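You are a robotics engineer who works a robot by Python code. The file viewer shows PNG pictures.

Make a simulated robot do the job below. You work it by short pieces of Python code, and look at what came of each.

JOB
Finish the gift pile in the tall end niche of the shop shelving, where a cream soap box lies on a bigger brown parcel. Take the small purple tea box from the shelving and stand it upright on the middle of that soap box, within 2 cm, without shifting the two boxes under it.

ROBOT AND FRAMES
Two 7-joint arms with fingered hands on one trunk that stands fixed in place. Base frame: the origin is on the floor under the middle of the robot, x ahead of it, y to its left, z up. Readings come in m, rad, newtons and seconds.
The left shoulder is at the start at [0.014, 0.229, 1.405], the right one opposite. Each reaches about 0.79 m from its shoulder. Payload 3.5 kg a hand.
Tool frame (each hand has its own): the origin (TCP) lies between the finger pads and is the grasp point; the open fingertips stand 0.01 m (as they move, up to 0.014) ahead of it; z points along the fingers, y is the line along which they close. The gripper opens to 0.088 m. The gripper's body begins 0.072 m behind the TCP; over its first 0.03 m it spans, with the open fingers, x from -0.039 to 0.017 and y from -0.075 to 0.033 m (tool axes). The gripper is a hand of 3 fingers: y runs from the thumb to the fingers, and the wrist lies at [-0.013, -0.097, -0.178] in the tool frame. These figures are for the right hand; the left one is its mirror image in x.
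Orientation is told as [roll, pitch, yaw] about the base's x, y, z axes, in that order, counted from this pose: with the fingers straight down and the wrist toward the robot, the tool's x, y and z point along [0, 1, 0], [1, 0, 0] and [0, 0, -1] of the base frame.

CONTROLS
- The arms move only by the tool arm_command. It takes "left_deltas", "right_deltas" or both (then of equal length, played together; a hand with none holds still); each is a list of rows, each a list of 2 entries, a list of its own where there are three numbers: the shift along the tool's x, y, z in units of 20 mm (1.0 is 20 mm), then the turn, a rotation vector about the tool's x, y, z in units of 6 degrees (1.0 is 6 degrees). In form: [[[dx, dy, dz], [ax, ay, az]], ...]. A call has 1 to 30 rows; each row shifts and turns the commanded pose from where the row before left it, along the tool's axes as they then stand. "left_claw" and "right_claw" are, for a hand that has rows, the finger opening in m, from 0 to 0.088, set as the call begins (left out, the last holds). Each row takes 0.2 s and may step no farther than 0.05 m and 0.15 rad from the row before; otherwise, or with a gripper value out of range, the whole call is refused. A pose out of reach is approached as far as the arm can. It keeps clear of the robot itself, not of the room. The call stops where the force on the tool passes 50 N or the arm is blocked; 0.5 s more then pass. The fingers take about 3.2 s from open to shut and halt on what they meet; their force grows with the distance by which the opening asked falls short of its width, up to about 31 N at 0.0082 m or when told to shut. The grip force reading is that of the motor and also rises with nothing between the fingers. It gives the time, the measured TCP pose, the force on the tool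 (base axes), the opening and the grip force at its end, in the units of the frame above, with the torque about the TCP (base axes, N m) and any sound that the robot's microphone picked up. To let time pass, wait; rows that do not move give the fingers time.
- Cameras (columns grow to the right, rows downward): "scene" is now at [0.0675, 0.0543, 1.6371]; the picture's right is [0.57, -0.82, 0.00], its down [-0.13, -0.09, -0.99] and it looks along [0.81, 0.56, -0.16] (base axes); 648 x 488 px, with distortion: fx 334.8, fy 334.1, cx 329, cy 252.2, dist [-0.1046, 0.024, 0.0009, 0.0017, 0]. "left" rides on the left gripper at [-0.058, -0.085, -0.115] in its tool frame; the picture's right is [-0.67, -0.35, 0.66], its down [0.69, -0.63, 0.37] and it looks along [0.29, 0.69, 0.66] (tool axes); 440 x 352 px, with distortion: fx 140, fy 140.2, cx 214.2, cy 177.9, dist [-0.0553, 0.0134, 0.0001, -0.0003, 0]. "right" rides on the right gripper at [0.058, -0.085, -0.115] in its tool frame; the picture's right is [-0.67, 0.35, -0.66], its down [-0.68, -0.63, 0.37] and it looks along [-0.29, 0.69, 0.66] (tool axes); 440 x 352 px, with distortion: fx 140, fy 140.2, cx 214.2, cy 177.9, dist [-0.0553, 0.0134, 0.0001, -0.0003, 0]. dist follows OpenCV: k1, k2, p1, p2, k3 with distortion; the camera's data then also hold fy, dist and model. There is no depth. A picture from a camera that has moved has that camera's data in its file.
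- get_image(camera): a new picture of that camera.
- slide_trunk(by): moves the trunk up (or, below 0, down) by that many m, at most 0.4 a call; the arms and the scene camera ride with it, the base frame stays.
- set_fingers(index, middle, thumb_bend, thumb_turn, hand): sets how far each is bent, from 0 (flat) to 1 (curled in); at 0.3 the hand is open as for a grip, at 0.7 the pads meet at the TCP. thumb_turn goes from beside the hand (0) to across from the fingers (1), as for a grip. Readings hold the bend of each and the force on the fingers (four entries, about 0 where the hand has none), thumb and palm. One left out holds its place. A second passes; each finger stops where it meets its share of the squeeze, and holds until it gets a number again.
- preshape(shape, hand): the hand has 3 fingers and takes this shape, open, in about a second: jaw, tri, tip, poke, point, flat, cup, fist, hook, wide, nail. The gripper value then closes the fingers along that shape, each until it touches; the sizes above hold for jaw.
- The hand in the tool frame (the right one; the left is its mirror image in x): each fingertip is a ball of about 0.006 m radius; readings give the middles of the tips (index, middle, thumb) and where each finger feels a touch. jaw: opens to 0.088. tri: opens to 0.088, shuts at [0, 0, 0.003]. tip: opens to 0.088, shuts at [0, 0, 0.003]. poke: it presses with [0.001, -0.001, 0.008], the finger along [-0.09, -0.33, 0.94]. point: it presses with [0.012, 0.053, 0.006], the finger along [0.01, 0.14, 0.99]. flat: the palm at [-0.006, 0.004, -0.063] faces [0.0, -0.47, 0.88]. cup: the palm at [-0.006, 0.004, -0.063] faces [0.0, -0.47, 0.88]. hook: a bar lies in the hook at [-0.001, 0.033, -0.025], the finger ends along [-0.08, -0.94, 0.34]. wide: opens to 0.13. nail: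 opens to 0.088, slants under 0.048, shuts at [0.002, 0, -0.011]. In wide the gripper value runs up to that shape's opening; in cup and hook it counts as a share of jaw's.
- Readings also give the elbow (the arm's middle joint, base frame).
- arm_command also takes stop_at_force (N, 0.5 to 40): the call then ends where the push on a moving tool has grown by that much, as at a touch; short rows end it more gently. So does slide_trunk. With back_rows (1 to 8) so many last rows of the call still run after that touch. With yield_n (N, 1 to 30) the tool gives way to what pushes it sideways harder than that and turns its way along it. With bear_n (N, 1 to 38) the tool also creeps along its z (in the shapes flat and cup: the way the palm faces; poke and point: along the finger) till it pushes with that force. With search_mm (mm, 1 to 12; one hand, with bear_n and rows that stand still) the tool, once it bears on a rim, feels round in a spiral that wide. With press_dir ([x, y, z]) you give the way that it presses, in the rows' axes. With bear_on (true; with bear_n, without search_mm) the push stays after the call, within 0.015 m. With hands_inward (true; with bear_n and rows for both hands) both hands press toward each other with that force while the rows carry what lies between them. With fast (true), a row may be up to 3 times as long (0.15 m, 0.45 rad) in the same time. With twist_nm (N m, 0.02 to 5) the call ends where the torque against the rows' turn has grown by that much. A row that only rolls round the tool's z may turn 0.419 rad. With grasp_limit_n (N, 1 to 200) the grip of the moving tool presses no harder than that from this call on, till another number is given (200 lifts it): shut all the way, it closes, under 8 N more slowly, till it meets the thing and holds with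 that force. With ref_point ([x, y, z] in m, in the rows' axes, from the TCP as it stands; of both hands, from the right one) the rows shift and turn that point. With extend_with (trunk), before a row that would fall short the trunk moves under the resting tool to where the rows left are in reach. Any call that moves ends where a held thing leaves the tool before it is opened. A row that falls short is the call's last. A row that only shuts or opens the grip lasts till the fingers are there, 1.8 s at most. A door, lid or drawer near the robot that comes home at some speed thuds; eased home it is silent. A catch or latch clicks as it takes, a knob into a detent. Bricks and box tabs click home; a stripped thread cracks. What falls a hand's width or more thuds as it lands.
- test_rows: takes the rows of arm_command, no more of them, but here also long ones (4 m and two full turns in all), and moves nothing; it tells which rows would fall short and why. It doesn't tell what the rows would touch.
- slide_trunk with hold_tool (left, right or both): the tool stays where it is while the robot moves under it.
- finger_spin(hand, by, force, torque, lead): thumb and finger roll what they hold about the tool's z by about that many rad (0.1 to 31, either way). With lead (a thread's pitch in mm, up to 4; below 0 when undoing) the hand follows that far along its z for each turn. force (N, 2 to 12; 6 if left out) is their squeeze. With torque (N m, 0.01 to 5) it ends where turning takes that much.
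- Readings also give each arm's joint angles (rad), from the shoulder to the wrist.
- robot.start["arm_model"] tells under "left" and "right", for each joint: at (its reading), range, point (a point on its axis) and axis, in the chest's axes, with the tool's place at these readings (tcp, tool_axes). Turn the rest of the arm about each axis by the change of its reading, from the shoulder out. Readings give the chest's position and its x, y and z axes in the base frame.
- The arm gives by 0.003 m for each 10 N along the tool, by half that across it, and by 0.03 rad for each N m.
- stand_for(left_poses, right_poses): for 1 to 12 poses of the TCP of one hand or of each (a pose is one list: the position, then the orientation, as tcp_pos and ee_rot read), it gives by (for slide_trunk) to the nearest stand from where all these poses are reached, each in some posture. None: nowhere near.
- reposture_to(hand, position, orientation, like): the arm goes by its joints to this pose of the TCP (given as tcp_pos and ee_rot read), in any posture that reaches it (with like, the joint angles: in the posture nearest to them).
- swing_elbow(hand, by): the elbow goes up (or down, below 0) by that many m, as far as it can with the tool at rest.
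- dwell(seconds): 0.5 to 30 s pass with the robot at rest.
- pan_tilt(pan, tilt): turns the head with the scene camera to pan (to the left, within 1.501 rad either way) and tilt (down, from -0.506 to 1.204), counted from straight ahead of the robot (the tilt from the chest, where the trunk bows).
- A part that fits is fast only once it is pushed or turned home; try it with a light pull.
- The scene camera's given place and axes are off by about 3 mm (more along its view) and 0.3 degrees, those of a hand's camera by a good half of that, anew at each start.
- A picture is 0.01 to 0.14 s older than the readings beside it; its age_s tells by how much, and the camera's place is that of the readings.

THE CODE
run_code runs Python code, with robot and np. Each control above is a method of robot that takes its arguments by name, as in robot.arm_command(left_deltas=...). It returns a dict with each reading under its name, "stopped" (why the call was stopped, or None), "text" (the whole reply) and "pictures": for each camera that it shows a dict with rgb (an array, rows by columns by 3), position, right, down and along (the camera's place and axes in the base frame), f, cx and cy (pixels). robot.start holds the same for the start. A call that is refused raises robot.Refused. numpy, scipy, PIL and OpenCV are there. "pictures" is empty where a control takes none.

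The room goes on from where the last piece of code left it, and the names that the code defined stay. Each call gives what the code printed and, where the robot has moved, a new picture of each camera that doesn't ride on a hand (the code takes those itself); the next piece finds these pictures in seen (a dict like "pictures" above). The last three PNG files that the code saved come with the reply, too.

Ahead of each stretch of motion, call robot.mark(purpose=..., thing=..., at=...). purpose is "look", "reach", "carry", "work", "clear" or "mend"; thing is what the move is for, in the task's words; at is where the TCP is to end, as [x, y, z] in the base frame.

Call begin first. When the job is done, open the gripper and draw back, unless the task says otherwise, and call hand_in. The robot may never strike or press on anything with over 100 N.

Request:
begin()

```text
The code runs in /workdir/runs/start0.
t: 0.0
left_tcp_pos: [0.0997, 0.4753, 1.6605]
left_ee_rot: [-0.003, 0.0, 0.0]
left_wrist_force: [0.3, -0.5, -0.8]
left_torque: [0.02, -0.01, -0.01]
left_opening: 0.0876
left_gripper_force: 0.0
left_shape: jaw
left_bend: [0.3, 0.3, 0.3, 0.97]
left_finger forces: [0.0, 0.0, 0.0, 0.0, 0.0, 0.1]
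left_fingertips: [[-0.0051, 0.0493, 0.0016], [0.0091, 0.0503, 0.003], [0.0001, -0.0503, 0.0013]]
left_joint angles: [2.96, 0.536, 1.319, 1.283, -0.312, 2.74, 0.445]
left_elbow: [0.0573, 0.2365, 1.7058]
right_tcp_pos: [0.342, 0.0079, 1.664]
right_ee_rot: [0.001, 0.001, 0.003]
right_wrist_force: [-0.6, 0.6, -0.4]
right_torque: [0.0, -0.01, 0.05]
right_opening: 0.0877
right_gripper_force: 0.1
right_shape: jaw
right_bend: [0.3, 0.3, 0.3, 0.97]
right_finger forces: [0.0, 0.1, 0.0, 0.1, 0.1, 0.0]
right_fingertips: [[0.0047, 0.0495, 0.0018], [-0.0093, 0.0503, 0.0031], [0.0008, -0.0501, 0.0011]]
right_joint angles: [2.7, 0.639, -1.557, 1.012, -1.881, 2.215, -2.962]
right_elbow: [0.1438, -0.2213, 1.6791]
trunk travel left (down, up): [-0.44, 0.014]
chest position: [-0.0294, 0.0008, 1.366]
chest axes: [[1.0, 0.0002, -0.0014], [-0.0002, 1.0, -0.001], [0.0014, 0.001, 1.0]]
head pan, tilt: [0.604, 0.155]
at 0 s; pictures: scene
```

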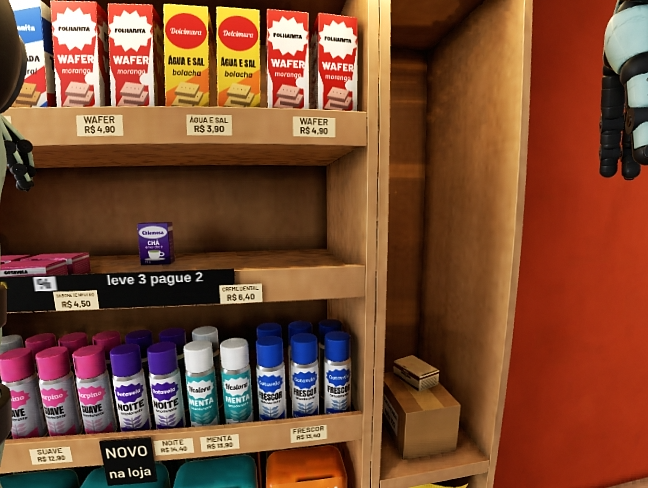

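```python
import numpy as np, cv2
from PIL import Image
S=robot.start
print(S.keys())
print(S['arm_model'])
for c in ['scene','left','right']:
    r=robot.get_image(camera=c)
    p=r['pictures'][c]
    print(c,{k:v for k,v in p.items() if k!='rgb'})
    im=Image.fromarray(p['rgb']); im=im.resize((im.width*2,im.height*2),Image.LANCZOS); im.save(c+'0.png')
    globals()['P0_'+c]=p
```

```text
dict_keys(['stopped', 'text', 't', 'left_tcp_pos', 'left_ee_rot', 'left_wrist_force', 'left_torque', 'left_opening', 'left_gripper_force', 'left_shape', 'left_bend', 'left_finger forces', 'left_fingertips', 'left_joint angles', 'left_elbow', 'right_tcp_pos', 'right_ee_rot', 'right_wrist_force', 'right_torque', 'right_opening', 'right_gripper_force', 'right_shape', 'right_bend', 'right_finger forces', 'right_fingertips', 'right_joint angles', 'right_elbow', 'trunk travel left (down, up)', 'chest position', 'chest axes', 'head pan, tilt', 'pictures', 'arm_model'])
{'left': {'at': [2.96008, 0.53582, 1.31999, 1.28317, -0.31206, 2.74017, 0.44471], 'range': [[-1.15192, 2.96706], [-0.40143, 2.56563], [-2.56563, 2.56563], [0.03491, 2.51327], [-2.86234, 2.86234], [-2.86234, 2.86234], [-3.00197, 3.00197]], 'point': [[0.0394, 0.1717, 0.0014], [0.043, 0.2273, 0.0391], [0.0588, 0.2219, 0.1279], [0.0875, 0.2366, 0.3382], [0.0743, 0.3091, 0.3996], [0.0308, 0.4833, 0.4742], [0.064, 0.4834, 0.4303]], 'axis': [[0.0001, -0.955, -0.2965], [-0.9836, -0.0535, 0.172], [-0.1752, 0.0605, -0.9827], [-0.9424, -0.2992, 0.1496], [0.2236, -0.8961, -0.3836], [-0.5987, -0.7819, 0.1737], [-0.6029, -0.0008, 0.7978]], 'slides': [False, False, False, False, False, False, False], 'tcp': [0.1279, 0.4708, 0.2965], 'tool_axes': [[-0.0001, 1.0, 0.001], [1.0, 0.0001, 0.0014], [0.0014, 0.001, -1.0]]}, 'right': {'at': [2.70037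, 0.63966, -1.55701, 1.01142, -1.88164, 2.215, -2.96217], 'range': [[-1.15192, 2.96706], [-0.40143, 2.56563], [-2.56563, 2.56563], [0.03491, 2.51327], [-2.86234, 2.86234], [-2.86234, 2.86234], [-3.00197, 3.00197]], 'point': [[0.0394, -0.1744, 0.001], [0.0479, -0.2306, 0.0372], [0.0843, -0.2367, 0.1197], [0.1728, -0.2222, 0.3126], [0.2102, -0.1654, 0.3802], [0.2731, -0.009, 0.477], [0.3063, -0.0089, 0.4332]], 'axis': [[-0.0001, -0.9556, 0.2946], [0.9044, -0.1258, -0.4077], [0.4023, -0.0672, 0.9131], [-0.9063, 0.1121, 0.4075], [0.3234, 0.8047, 0.4979], [0.1776, 0.8535, -0.49], [0.6029, 0.0026, -0.7978]], 'slides': [False, False, False, False, False, False, False], 'tcp': [0.3702, 0.0042, 0.2994], 'tool_axes': [[-0.0009, 1.0, 0.0026], [1.0, 0.0009, 0.0014], [0.0014, 0.0026, -1.0]]}}
scene {'position': array([0.0675, 0.0543, 1.6371]), 'right': array([ 0.5682, -0.8229,  0.    ]), 'down': array([-0.1287, -0.0889, -0.9877]), 'along': array([ 0.8128,  0.5612, -0.1564]), 'f': 334.8, 'cx': 329.0, 'cy': 252.2, 'fy': 334.1, 'dist': array([-0.1046,  0.024 ,  0.0009,  0.0017,  0.    ]), 'model': 'radial', 'age_s': 0.029}
left {'position': array([0.014 , 0.4166, 1.7751]), 'right': array([-0.3501, -0.6712, -0.6534]), 'down': array([-0.6286,  0.6855, -0.3674]), 'along': array([ 0.6945,  0.2822, -0.6619]), 'f': 140.0, 'cx': 214.2, 'cy': 177.9, 'fy': 140.2, 'dist': array([-0.0553,  0.0134,  0.0001, -0.0003,  0.    ]), 'model': 'radial', 'age_s': 0.029}
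right {'position': array([0.2574, 0.0659, 1.7791]), 'right': array([ 0.351 , -0.6699,  0.6542]), 'down': array([-0.6292, -0.6862, -0.365 ]), 'along': array([ 0.6935, -0.2835, -0.6624]), 'f': 140.0, 'cx': 214.2, 'cy': 177.9, 'fy': 140.2, 'dist': array([-0.0553,  0.0134,  0.0001, -0.0003,  0.    ]), 'model': 'radial', 'age_s': 0.034}
at 0 s; pictures: scene0.png, left0.png, right0.png
```

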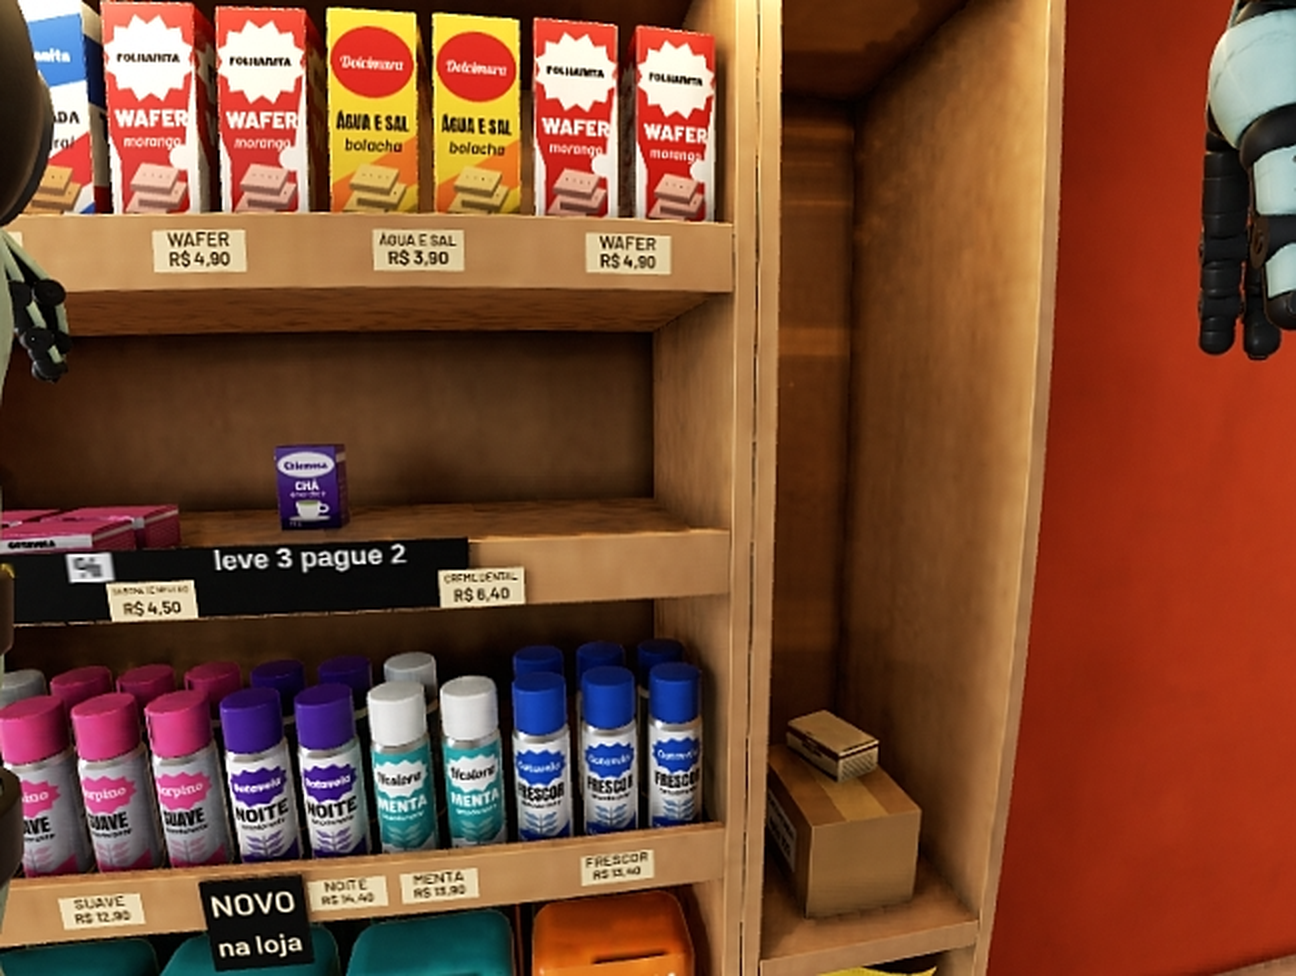

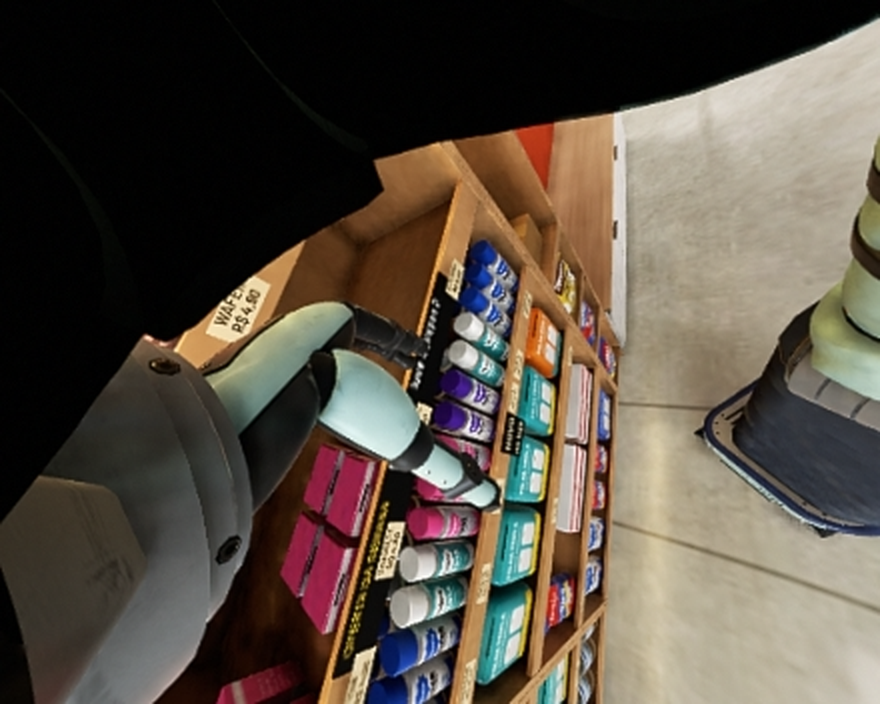

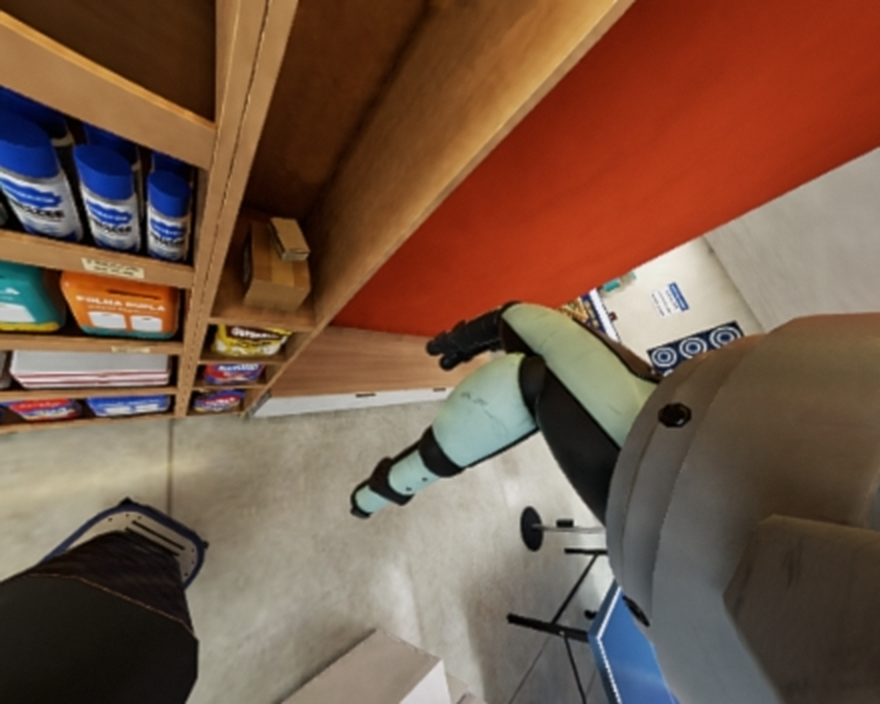

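```python
from scipy.spatial.transform import Rotation as R
from scipy.optimize import least_squares
from PIL import ImageDraw
def K(p): return np.array([[p['f'],0,p['cx']],[0,p['fy'],p['cy']],[0,0,1.]])
def RM(p): return np.stack([p['right'],p['down'],p['along']],1)
def ray(p,uv):
    x=cv2.undistortPointsIter(np.array([[uv]],float),K(p),np.array(p['dist']),None,None,(3,200,1e-10))[0,0]
    d=RM(p)@np.array([x[0],x[1],1]); return np.array(p['position']),d/np.linalg.norm(d)
def proj(p,X):
    X=np.atleast_2d(np.array(X,float)); Y=(X-p['position'])@np.linalg.inv(RM(p)).T
    return cv2.projectPoints(Y,np.zeros(3),np.zeros(3),K(p),np.array(p['dist']))[0][:,0]
def tri(obs):
    A=np.zeros((3,3));b=np.zeros(3)
    for p,uv in obs:
        o,d=ray(p,uv);M=np.eye(3)-np.outer(d,d);A+=M;b+=M@o
    X=np.linalg.solve(A,b)
    X=least_squares(lambda X:np.concatenate([proj(p,X)[0]-uv for p,uv in obs]),X).x
    return X,[np.round(proj(p,X)[0]-uv,1) for p,uv in obs]
def onplane(p,uv,n,c):
    o,d=ray(p,uv);n=np.array(n,float);return o+d*(c-n@o)/(n@d)
def crop(p,box,s,name,step=10,pts=None,gain=1.0,lines=None):
    x0,y0,x1,y1=box
    a=p['rgb']
    if gain!=1: a=(255*(a/255.)**(1/gain)).astype(np.uint8)
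    im=Image.fromarray(a).crop(box).resize(((x1-x0)*s,(y1-y0)*s),Image.BICUBIC)
    d=ImageDraw.Draw(im)
    for x in range(-(-x0//step)*step,x1,step):
        X=(x-x0+.5)*s; d.line([X,0,X,8],fill='cyan'); d.text((X+2,8),str(x),fill='cyan')
        for y in range(-(-y0//step)*step,y1,step):
            Y=(y-y0+.5)*s; d.ellipse([X-1,Y-1,X+1,Y+1],fill='cyan')
    for y in range(-(-y0//step)*step,y1,step):
        Y=(y-y0+.5)*s; d.line([0,Y,8,Y],fill='cyan'); d.text((9,Y-5),str(y),fill='cyan')
    if pts is not None:
        for u,v in pts:
            X=(u-x0+.5)*s;Y=(v-y0+.5)*s; d.ellipse([X-3,Y-3,X+3,Y+3],outline='lime')
    if lines is not None:
        for L in lines:
            d.line([((u-x0+.5)*s,(v-y0+.5)*s) for u,v in L],fill='lime')
    im.save(name)
crop(P0_scene,(360,340,500,488),7,'a.png',gain=1.3)
crop(P0_right,(85,90,185,180),10,'b.png',gain=1.3)
crop(P0_scene,(120,205,200,285),12,'c.png',gain=1.3)
```

```text
at 0 s; pictures: a.png, b.png, c.png
```

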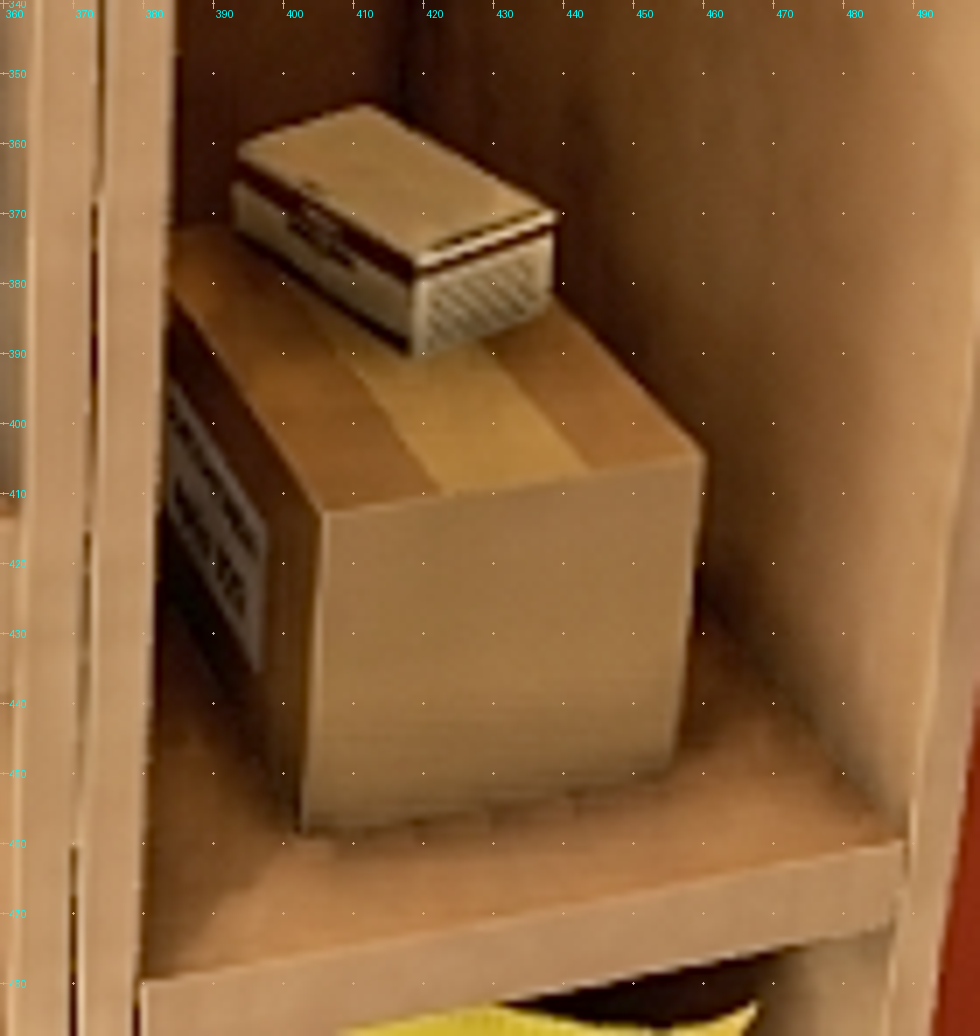

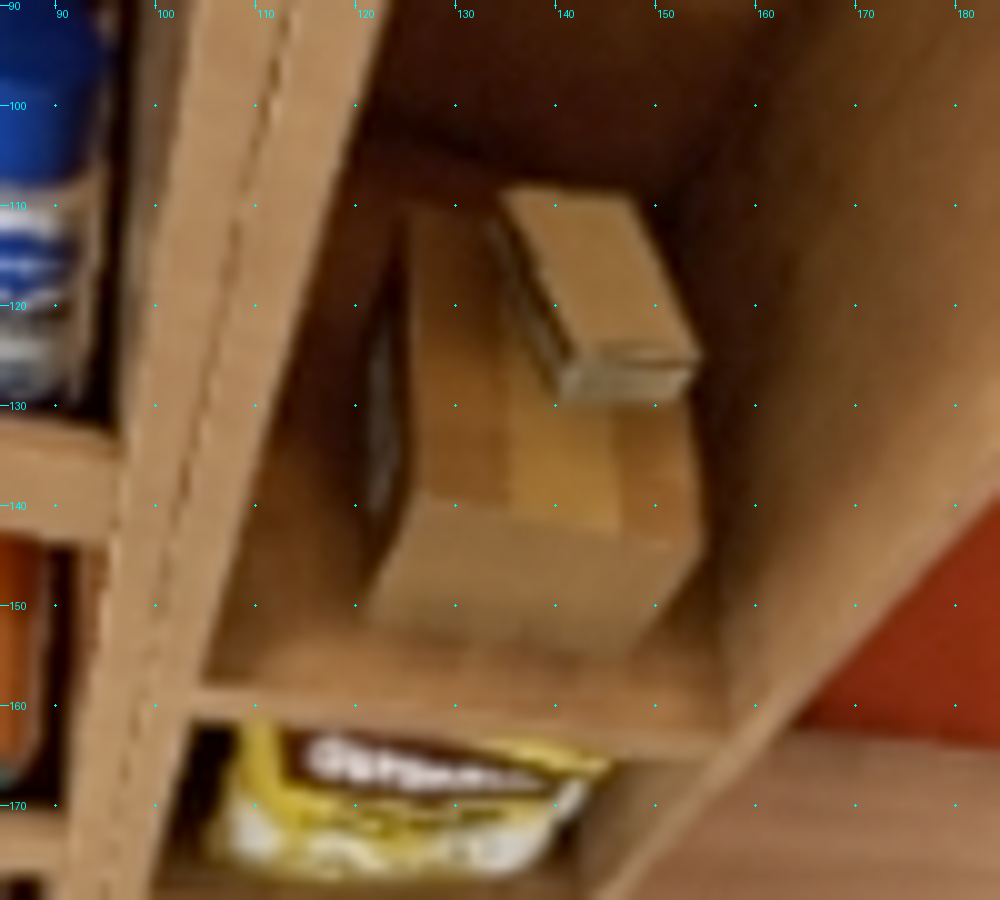

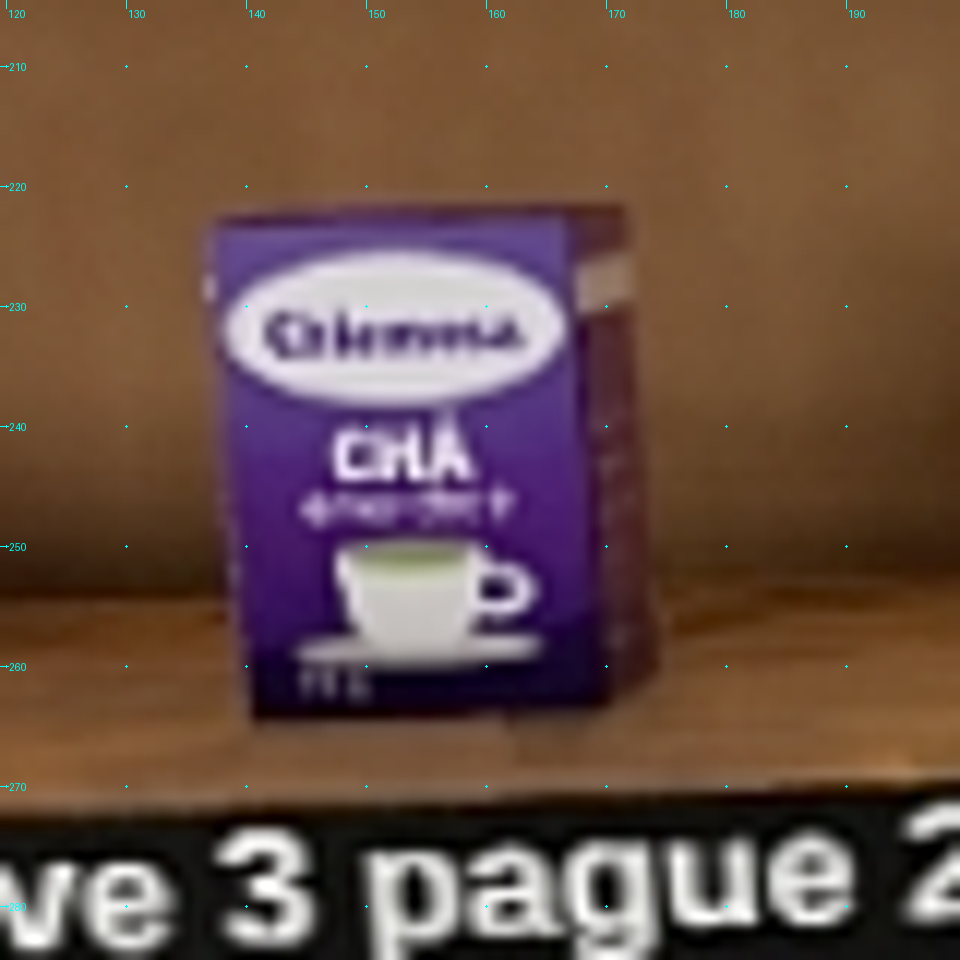

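```python
np.set_printoptions(precision=4,suppress=True)
pairs={'soapFL':((419,376.6),(141.6,124.6)),'soapFR':((439,370),(154.6,125.2)),'soapBR':((412,354.3),(147.3,108.7)),'soapBL':((393.2,361),(134.4,108.4)),
'soapFLb':((418.5,390.3),(140.3,129.8)),
'parFL':((405.7,413),(126.2,138.8)),'parFR':((460.3,404.7),(155,144.5)),'parFLb':((402.6,458.5),(121,151.5)),'parFRb':((455.5,449.3),(147,155.5)),
'nicheL':((379.7,480),(104.6,158)),'nicheR':((488.8,460),(157.5,163))}
T={}
for k,(a,b) in pairs.items():
    X,e=tri([(P0_scene,a),(P0_right,b)]);T[k]=X;print(k,X,e)
crop(P0_scene,(200,240,400,460),5,'a.png',step=20)
crop(P0_right,(0,0,160,160),6,'b.png',step=20)
crop(P0_left,(140,50,320,280),5,'c.png',step=20)
```

```text
soapFL [0.6951 0.2609 1.2743] [array([-0.2, -0.1]), array([0.3, 0.3])]
soapFR [0.7494 0.2346 1.2721] [array([-0., -0.]), array([0.1, 0.1])]
soapBR [0.7921 0.3134 1.2711] [array([-0.2, -0.1]), array([0.3, 0.3])]
soapBL [0.7346 0.3364 1.2718] [array([-0.1, -0. ]), array([0.1, 0.1])]
soapFLb [0.6965 0.2596 1.2418] [array([0.2, 0. ]), array([-0.2, -0.2])]
parFL [0.6163 0.2558 1.2361] [array([-0.1, -0. ]), array([0.1, 0.1])]
parFR [0.6984 0.1733 1.237 ] [array([0., 0.]), array([-0.1, -0. ])]
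parFLb [0.6168 0.2562 1.1309] [array([-0.1, -0. ]), array([0.1, 0.1])]
parFRb [0.6937 0.1726 1.1355] [array([-0., -0.]), array([0.1, 0.1])]
nicheL [0.5443 0.2705 1.1295] [array([0., 0.]), array([-0., -0.])]
nicheR [0.711  0.1097 1.1249] [array([-0.2, -0. ]), array([0.5, 0.4])]
at 0 s; pictures: a.png, b.png, c.png
```

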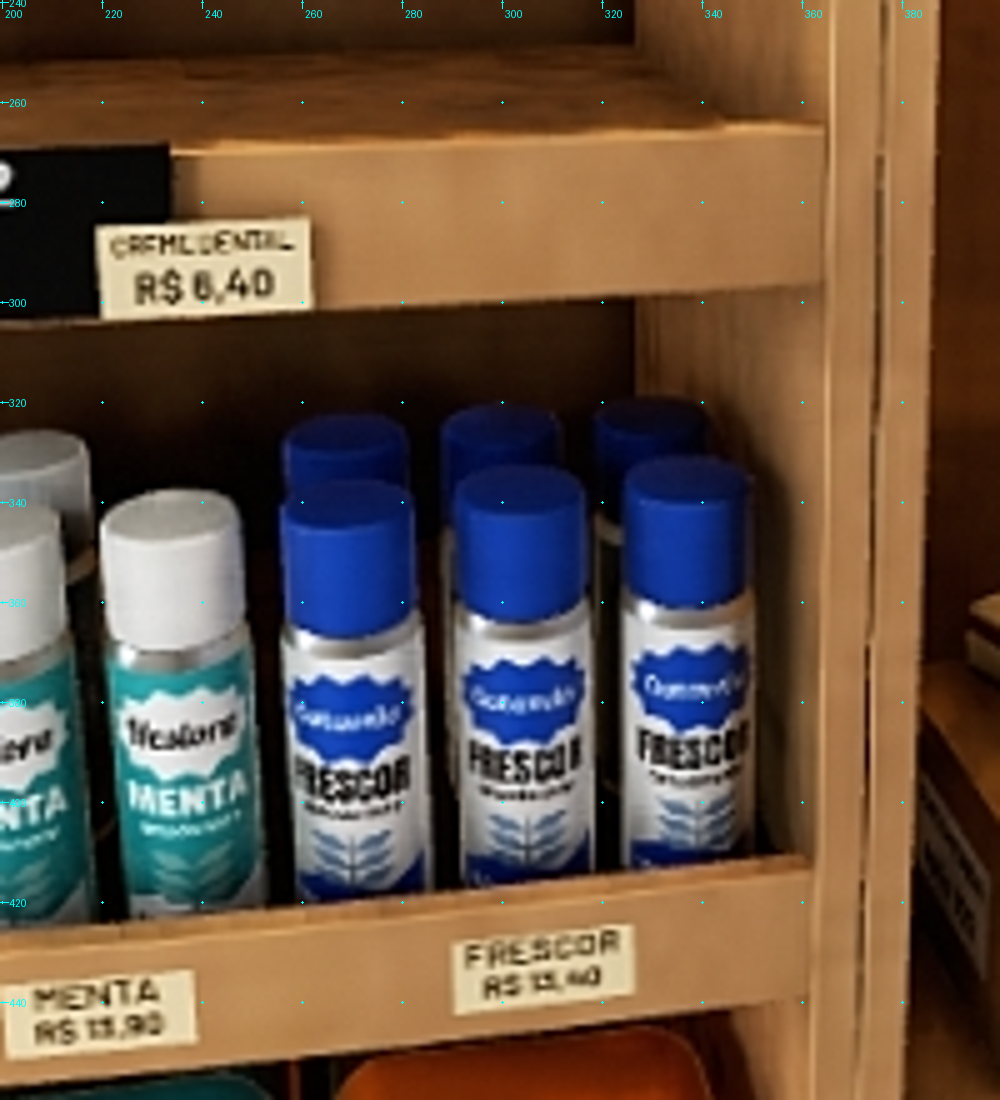

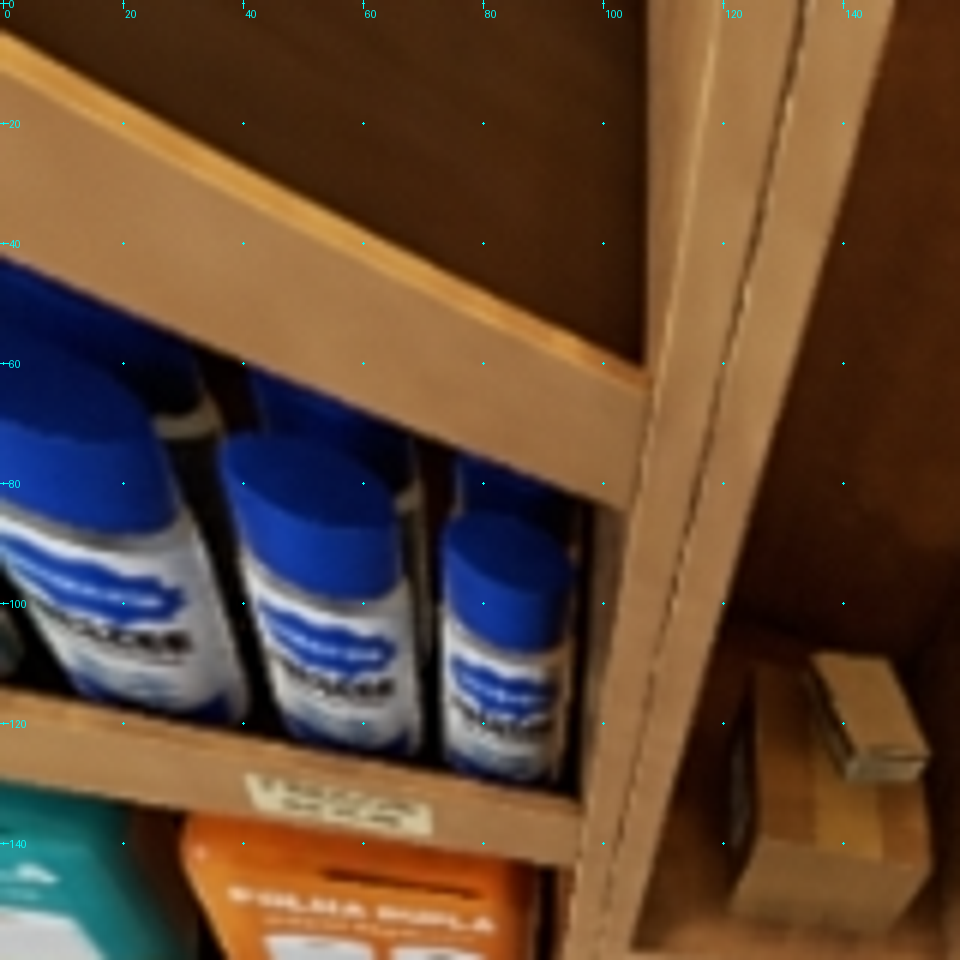

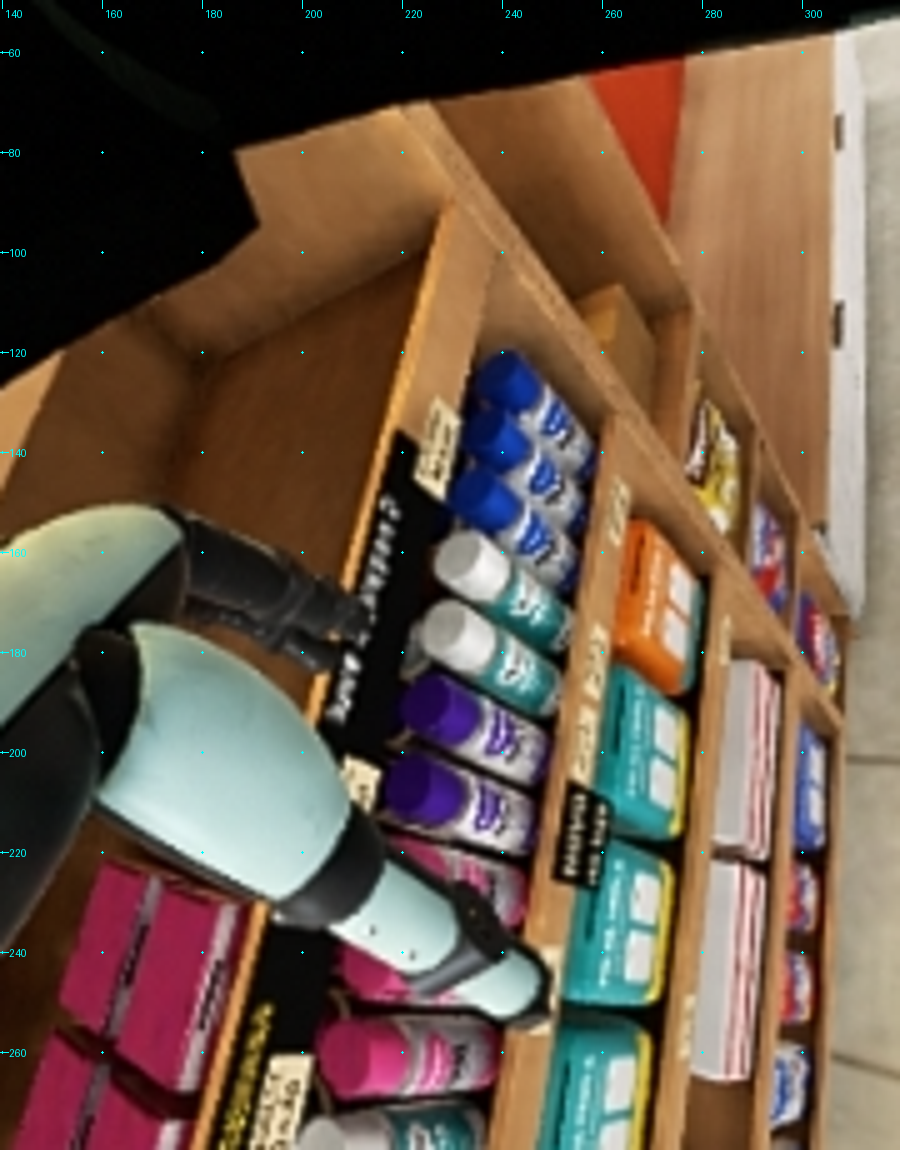

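```python
s,l,r_=P0_scene,P0_left,P0_right
obs={'lipTopR':[(s,(364.5,265.5)),(r_,(107.6,64.3)),(l,(231,89.5))],
'lipBotR':[(s,(364,296.5)),(r_,(103.8,84.5)),(l,(239,100))],
'lowLipTopR':[(s,(362,413.5)),(r_,(96,135)),(l,(262.5,132.5))],
'lowLipBotR':[(s,(361.3,439.5)),(r_,(95,144))],
'blackTR':[(s,(233.3,268.3)),(l,(219,135.2))],
'tagTR':[(s,(261.2,282.8)),(l,(227.3,128.7))],
'tagBR':[(s,(262.2,301)),(l,(232,134))],
'tagTL':[(s,(218.8,285)),(l,(222.2,145))],
'tagBL':[(s,(220.2,303.2)),(l,(228.2,150))],
'backcorner':[(s,(327,249)),(l,(179,122))],
'frescorTL':[(s,(290.2,428.2)),(r_,(40.5,128.3))],
'frescorBR':[(s,(326.3,438)),(r_,(71.3,138.6))],
'novoTR':[(s,(150.5,437)),(l,(253.5,205.5))],
'novoTL':[(s,(99.5,441)),(l,(250,224.5))],
}
for k,o in obs.items():
    X,e=tri(o);T[k]=X;print(k,X,e)
```

```text
lipTopR [0.5225 0.3007 1.5342] [array([0.1, 0.2]), array([-0.2,  0. ]), array([-0.5, -0.4])]
lipBotR [0.5202 0.2996 1.4842] [array([-0.1,  0.4]), array([-0. , -0.2]), array([-0.2, -0.6])]
lowLipTopR [0.5224 0.3003 1.2731] [array([-0.4, -0. ]), array([0.5, 0.3]), array([ 0. , -0.2])]
lowLipBotR [0.5194 0.298  1.2231] [array([-0.1, -0. ]), array([0.1, 0.1])]
blackTR [0.3768 0.4369 1.5386] [array([-0. ,  0.1]), array([-0.1, -0.2])]
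tagTR [0.4018 0.4061 1.5161] [array([-0.1,  0.2]), array([-0.2, -0.3])]
tagBR [0.4035 0.4073 1.4877] [array([-0.1,  0.2]), array([-0.3, -0.4])]
tagTL [0.3609 0.4516 1.515 ] [array([ 0.1, -0.2]), array([0.2, 0.3])]
tagBL [0.3606 0.4509 1.4872] [array([-0.1,  0.1]), array([-0.1, -0.2])]
backcorner [0.777  0.5492 1.5108] [array([ 0.4, -0.8]), array([1. , 1.4])]
frescorTL [0.432  0.3843 1.2633] [array([0.1, 0.1]), array([-0.1, -0.1])]
frescorBR [0.4751 0.3415 1.2357] [array([0.1, 0. ]), array([-0.1, -0.1])]
novoTR [0.2744 0.5424 1.2687] [array([-0.1,  0.1]), array([-0.1, -0.2])]
novoTL [0.2182 0.5957 1.2695] [array([ 0.3, -0.3]), array([0.7, 0.9])]
at 0 s; pictures: none, as the robot has not moved
```

```python
fp=np.array([T[k] for k in ['lipTopR','lipBotR','lowLipTopR','lowLipBotR','blackTR','tagTR','tagBR','tagTL','tagBL','frescorTL','frescorBR','novoTR','novoTL','nicheL','nicheR']])
c=fp[:,:2].mean(0);_,_,V=np.linalg.svd(fp[:,:2]-c);U=np.array([*V[0],0]);U*=np.sign(U[0]);N=np.array([-U[1],U[0],0]);Z=np.array([0,0,1.])
SH=np.stack([U,N,Z],1)
print(U,N,np.degrees(np.arctan2(N[1],N[0])))
sh=lambda X:np.array(X)@SH
ba=lambda X:SH@np.array(X,float)
for k in T: print(k,sh(T[k]))
vf=(fp@N).mean();print(vf)
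for z in [1.50,1.505,1.51,1.515,1.52]:
    a=onplane(s,(140.5,264.3),Z,z);b=onplane(s,(170.3,263.3),Z,z);c_=onplane(s,(174.5,260),Z,z)
    n=np.cross(b-a,Z);t=onplane(s,(166.7,222.8),n,n@b)
    print(z,sh(a),sh(b),sh(c_),np.linalg.norm(a-b),np.linalg.norm(c_-b),t[2]-z, proj(l,[a,b,t]).round())
for nm,uv in {'upLipBotR':(366,146),'upLipBotL':(40,145),'upLipTopR':(366,111),'nicheLin':(388,100),'nicheLin2':(385,340),'nicheRin':(520,200),'nicheRout':(527,200),'nicheRin2':(490,450),'nicheRout2':(498,450)}.items():
    print(nm,sh(onplane(s,uv,N,vf)))
print('L',sh(S['left_tcp_pos']),'R',sh(S['right_tcp_pos']),'Lsh',sh([0.014,0.229,1.405]),'Rsh',sh([0.014,-0.229,1.405]))
crop(P0_left,(120,130,220,250),9,'c.png',step=10,gain=1.4)
```

```text
[ 0.7144 -0.6997 -0.    ] [0.6997 0.7144 0.    ] 45.595074575889406
soapFL [0.3141 0.6728 1.2743]
soapFR [0.3712 0.692  1.2721]
soapBR [0.3465 0.7782 1.2711]
soapBL [0.2894 0.7543 1.2718]
soapFLb [0.3159 0.6728 1.2418]
parFL [0.2613 0.614  1.2361]
parFR [0.3777 0.6125 1.237 ]
parFLb [0.2613 0.6146 1.1309]
parFRb [0.3748 0.6086 1.1355]
nicheL [0.1996 0.5741 1.1295]
nicheR [0.4312 0.5759 1.1249]
lipTopR [0.1629 0.5804 1.5342]
lipBotR [0.162  0.578  1.4842]
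lowLipTopR [0.1631 0.5801 1.2731]
lowLipBotR [0.1625 0.5763 1.2231]
blackTR [-0.0365  0.5757  1.5386]
tagTR [0.0029 0.5712 1.5161]
tagBR [0.0033 0.5733 1.4877]
tagTL [-0.0582  0.5752  1.515 ]
tagBL [-0.0579  0.5744  1.4872]
backcorner [0.1708 0.9361 1.5108]
frescorTL [0.0397 0.5768 1.2633]
frescorBR [0.1004 0.5764 1.2357]
novoTR [-0.1835  0.5795  1.2687]
novoTL [-0.261   0.5782  1.2695]
0.5763816343553018
1.5 [-0.2641  0.8491  1.5   ] [-0.1998  0.8494  1.5   ] [-0.2011  0.8912  1.5   ] 0.06431674433336511 0.041812795612141684 0.08980081264875883 [[162. 206.]
 [167. 190.]
 [147. 183.]]
1.505 [-0.2541  0.8213  1.505 ] [-0.1921  0.8216  1.505 ] [-0.1934  0.8618  1.505 ] 0.06197113002507329 0.04028789424043716 0.08652580124654308 [[165. 203.]
 [170. 188.]
 [150. 181.]]
1.51 [-0.2441  0.7935  1.51  ] [-0.1844  0.7937  1.51  ] [-0.1857  0.8325  1.51  ] 0.059625515716781284 0.03876299286873232 0.0832507898443271 [[169. 201.]
 [173. 186.]
 [153. 179.]]
1.515 [-0.2341  0.7656  1.515 ] [-0.1768  0.7659  1.515 ] [-0.178   0.8031  1.515 ] 0.05727990140848935 0.03723809149702776 0.07997577844211134 [[172. 199.]
 [177. 184.]
 [157. 176.]]
1.52 [-0.2241  0.7378  1.52  ] [-0.1691  0.7381  1.52  ] [-0.1703  0.7737  1.52  ] 0.054934287100197376 0.03571319012532312 0.07670076703989537 [[176. 196.]
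 [180. 181.]
 [161. 173.]]
upLipBotR [0.1612 0.5764 1.7165]
upLipBotL [-0.2872  0.5764  1.715 ]
upLipTopR [0.1607 0.5764 1.7675]
nicheLin [0.1947 0.5764 1.7857]
nicheLin2 [0.1992 0.5764 1.4084]
nicheRin [0.4393 0.5764 1.6392]
nicheRout [0.4541 0.5764 1.6394]
nicheRin2 [0.4317 0.5764 1.1483]
nicheRout2 [0.451  0.5764 1.1441]
L [-0.2614  0.4093  1.6605] R [0.2388 0.2449 1.664 ] Lsh [-0.1502  0.1734  1.405 ] Rsh [ 0.1702 -0.1538  1.405 ]
at 0 s; pictures: c.png
```

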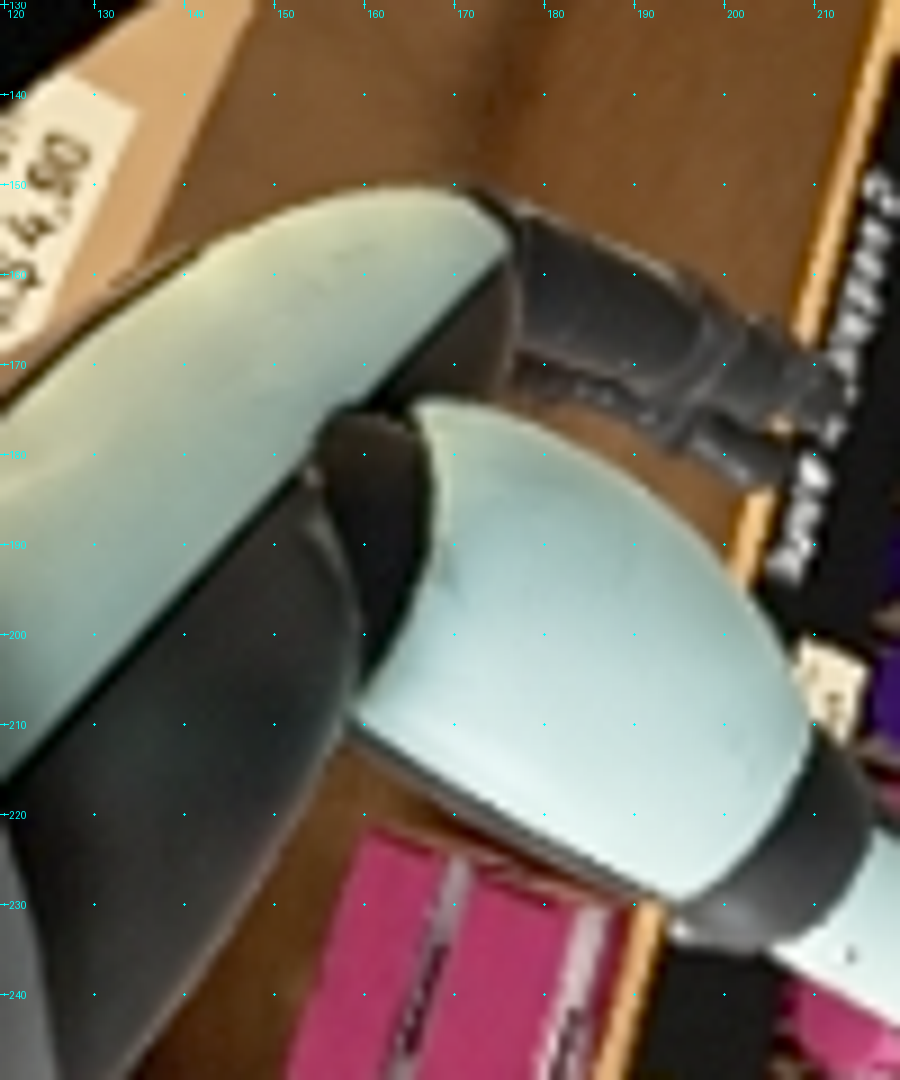

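```python
print('ceiling back',sh(onplane(s,(327,166),N,0.936)), 'floor back',sh(onplane(s,(327,249),N,0.936)),sh(onplane(s,(130,254),N,0.936)))
print('back corner on wall',sh(onplane(s,(327,249),U,0.1625)),sh(onplane(s,(327,166),U,0.1625)),sh(onplane(l,(179,122),U,0.1625)),sh(onplane(l,(224,100),U,0.1625)))
AM=S['arm_model']['left']
CH=np.array(S['chest position']);CA=np.array(S['chest axes']).T
def fk(q,CH=CH,CA=CA):
    Rm=np.eye(3);t=np.zeros(3);pts=[]
    for i in range(7):
        p=np.array(AM['point'][i]);a=np.array(AM['axis'][i]);a=a/np.linalg.norm(a)
        pts.append(Rm@p+t)
        Ri=R.from_rotvec(a*(q[i]-AM['at'][i])).as_matrix()
        t=Rm@(p-Ri@p)+t;Rm=Rm@Ri
    tcp=Rm@np.array(AM['tcp'])+t;Rt=Rm@np.array(AM['tool_axes']).T
    return CH+CA@tcp,CA@Rt,CH+np.array(pts)@CA.T
q0=np.array(S['left_joint angles'])
print(fk(q0))
R0=np.array([[0,1,0],[1,0,0],[0,0,-1.]]).T
def rot_of(e): return R.from_euler('xyz',e).as_matrix()@R0
def eul_of(Rt): return R.from_matrix(Rt@R0.T).as_euler('xyz')
def tool(theta,pitch):
    th,pi=np.radians([theta,pitch])
    f=N*np.cos(th)+U*np.sin(th); z=f*np.cos(pi)-Z*np.sin(pi); y=np.cross(Z,f); return np.stack([np.cross(y,z),y,z],1)
lo,hi=np.array(AM['range']).T
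def ik(P,Rt,qs,ez=None,w=0.003):
    def f(q):
        p,Rq,pts=fk(q)
        r=[p-P,0.3*R.from_matrix(Rq@Rt.T).as_rotvec(),w*(q-qs)]
        if ez is not None:r.append([0.3*(pts[3][2]-ez)])
        return np.concatenate(r)
    o=least_squares(f,np.clip(qs,lo+1e-3,hi-1e-3),bounds=(lo,hi));return o.x,np.linalg.norm(o.fun[:6])
from scipy.spatial.transform import Slerp
def track(wps,q,n=12,verbose=True):
    P,Rt,_=fk(q)
    for (Pn,Rn) in wps:
        sl=Slerp([0,1],R.from_matrix([Rt,Rn]));em=0
        for t in np.linspace(0,1,n+1)[1:]:
            q,e=ik(P+(Pn-P)*t,sl(t).as_matrix(),q);em=max(em,e)
        P,Rt=Pn,Rn;pts=fk(q)[2]
        if verbose:print(q.round(2),round(em,4),'elb',sh(pts[3]).round(3),'wr',sh(pts[5]).round(3))
    return q
pt=18
wps=[(ba([-.214,.53,1.60]),tool(0,pt)),(ba([-.214,.81,1.565]),tool(0,pt)),(ba([-.2,.52,1.61]),tool(10,pt)),(ba([.28,.5,1.38]),tool(42,pt)),(ba([.33,.724,1.33]),tool(42,pt))]
track(wps,q0)
```

```text
ceiling back [0.1698 0.936  1.7215] floor back [0.1697 0.936  1.5086] [-0.3182  0.936   1.5107]
back corner on wall [0.1625 0.8977 1.5144] [0.1625 0.8974 1.7177] [0.1625 0.9197 1.5253] [0.1625 0.629  1.5101]
(array([0.0986, 0.472 , 1.6619]), array([[-0.0015,  1.    , -0.0001],
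       [ 1.    ,  0.0015,  0.0001],
       [ 0.0001, -0.0001, -1.    ]]), array([[0.01  , 0.1725, 1.3672],
       [0.0136, 0.2281, 1.4048],
       [0.0295, 0.2229, 1.4936],
       [0.0585, 0.2378, 1.7038],
       [0.0453, 0.3103, 1.7652],
       [0.0017, 0.4845, 1.8397],
       [0.0349, 0.4847, 1.7958]]))
[1.33 0.77 0.45 2.22 0.71 2.86 2.65] 0.0 elb [-0.063  0.48   1.389] wr [-0.117  0.357  1.643]
[1.16 0.98 0.51 1.71 1.19 2.86 3.  ] 0.1634 elb [-0.137  0.491  1.374] wr [-0.141  0.513  1.66 ]
[1.51 0.62 0.52 2.25 0.88 2.65 2.64] 0.1428 elb [-0.012  0.458  1.425] wr [-0.135  0.333  1.653]
[ 1.07 -0.18  0.01  2.14  0.77  2.86  3.  ] 0.1519 elb [0.102 0.289 1.236] wr [0.135 0.289 1.522]
[1.14 0.11 0.3  1.82 1.19 2.86 3.  ] 0.279 elb [0.068 0.373 1.269] wr [0.125 0.443 1.541]
at 0 s; pictures: none, as the robot has not moved
```

```python
rng=np.random.default_rng(0)
def fam(P,Rt,ezs,n=10):
    out=[]
    for ez in ezs:
        sols=[]
        for k in range(n):
            q,e=ik(P,Rt,rng.uniform(lo,hi),ez=ez,w=1e-5)
            pts=fk(q)[2]
            if e<1e-3 and abs(pts[3][2]-ez)<0.005 and not any(np.abs(q-s_).max()<0.05 for s_ in sols):
                sols.append(q);print('  ',q.round(2),'elb',sh(pts[3]).round(3),'wr',sh(pts[5]).round(3),sh(pts[6]).round(3))
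        out+=sols
    return out
for P,Rt in [wps[0],wps[1],wps[4]]:
    print(sh(P));fam(P,Rt,[1.3,1.4,1.5,1.6,1.68])
```

```text
[-0.214  0.53   1.6  ]
   [ 1.45  0.55  0.55  2.23 -0.45 -2.28  1.53] elb [0.003 0.453 1.4  ] wr [-0.117  0.357  1.643] [-0.15   0.399  1.629]
   [ 2.   -0.04  1.06  2.26  1.21  1.13 -2.85] elb [0.122 0.287 1.5  ] wr [-0.117  0.357  1.643] [-0.15   0.399  1.629]
   [ 2.   -0.04  1.06  2.26 -1.32 -1.13  0.91] elb [0.122 0.287 1.5  ] wr [-0.117  0.357  1.643] [-0.15   0.399  1.629]
   [ 2.6  -0.17  1.66  2.27 -1.99 -0.41  0.99] elb [0.082 0.154 1.6  ] wr [-0.117  0.357  1.643] [-0.15   0.399  1.629]
   [ 2.6  -0.17  1.66  2.27  0.95  0.41 -2.35] elb [0.082 0.154 1.6  ] wr [-0.117  0.357  1.643] [-0.15   0.399  1.629]
[-0.214  0.81   1.565]
   [ 1.45  0.59  0.99  1.3   1.54  1.29 -2.11] elb [-0.02   0.464  1.4  ] wr [-0.117  0.637  1.608] [-0.15   0.679  1.594]
   [ 1.45  0.59  0.99  1.3  -0.88 -1.29  1.75] elb [-0.02   0.464  1.4  ] wr [-0.117  0.637  1.608] [-0.15   0.679  1.594]
   [ 1.    1.36 -0.03  1.28  2.37  2.06 -1.74] elb [-0.234  0.477  1.4  ] wr [-0.117  0.637  1.608] [-0.15   0.679  1.594]
   [ 1.88  0.45  1.54  1.31 -1.65 -0.71  1.55] elb [0.027 0.413 1.5  ] wr [-0.117  0.637  1.608] [-0.15   0.679  1.594]
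   [ 1.88  0.45  1.54  1.31  1.13  0.71 -1.96] elb [0.027 0.413 1.5  ] wr [-0.117  0.637  1.608] [-0.15   0.679  1.594]
   [-0.4   2.57 -0.08  1.15 -2.14  1.26 -0.63] elb [-0.215  0.367  1.595] wr [-0.117  0.637  1.608] [-0.15   0.678  1.594]
   [ 2.3   0.56  2.07  1.3  -0.19  0.36 -0.97] elb [-0.016  0.368  1.6  ] wr [-0.117  0.637  1.608] [-0.15   0.679  1.594]
[0.33  0.724 1.33 ]
   [ 1.34 -0.2   0.99  0.94 -1.32 -0.87  2.32] elb [0.123 0.305 1.3  ] wr [0.286 0.531 1.373] [0.29  0.584 1.359]
   [ 1.19  0.41 -0.47  0.93  2.32  1.55 -1.07] elb [0.03  0.422 1.3  ] wr [0.286 0.531 1.373] [0.29  0.584 1.359]
   [ 1.19  0.41 -0.47  0.93  0.09 -1.55  2.98] elb [0.03  0.422 1.3  ] wr [0.286 0.531 1.373] [0.29  0.584 1.359]
   [ 1.34 -0.2   0.99  0.94  1.36  0.87 -1.28] elb [0.123 0.305 1.3  ] wr [0.286 0.531 1.373] [0.29  0.584 1.359]
   [ 1.53  0.65 -1.46  0.95  0.84 -1.54 -2.84] elb [0.012 0.448 1.4  ] wr [0.286 0.531 1.373] [0.29  0.584 1.359]
   [ 1.8  -0.21  2.11  0.94  0.17  0.43 -0.65] elb [0.145 0.282 1.4  ] wr [0.286 0.531 1.373] [0.29  0.584 1.359]
   [ 1.8  -0.21  2.11  0.94 -2.76 -0.43  2.71] elb [0.145 0.282 1.4  ] wr [0.286 0.531 1.373] [0.29  0.584 1.359]
at 0 s; pictures: none, as the robot has not moved
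```

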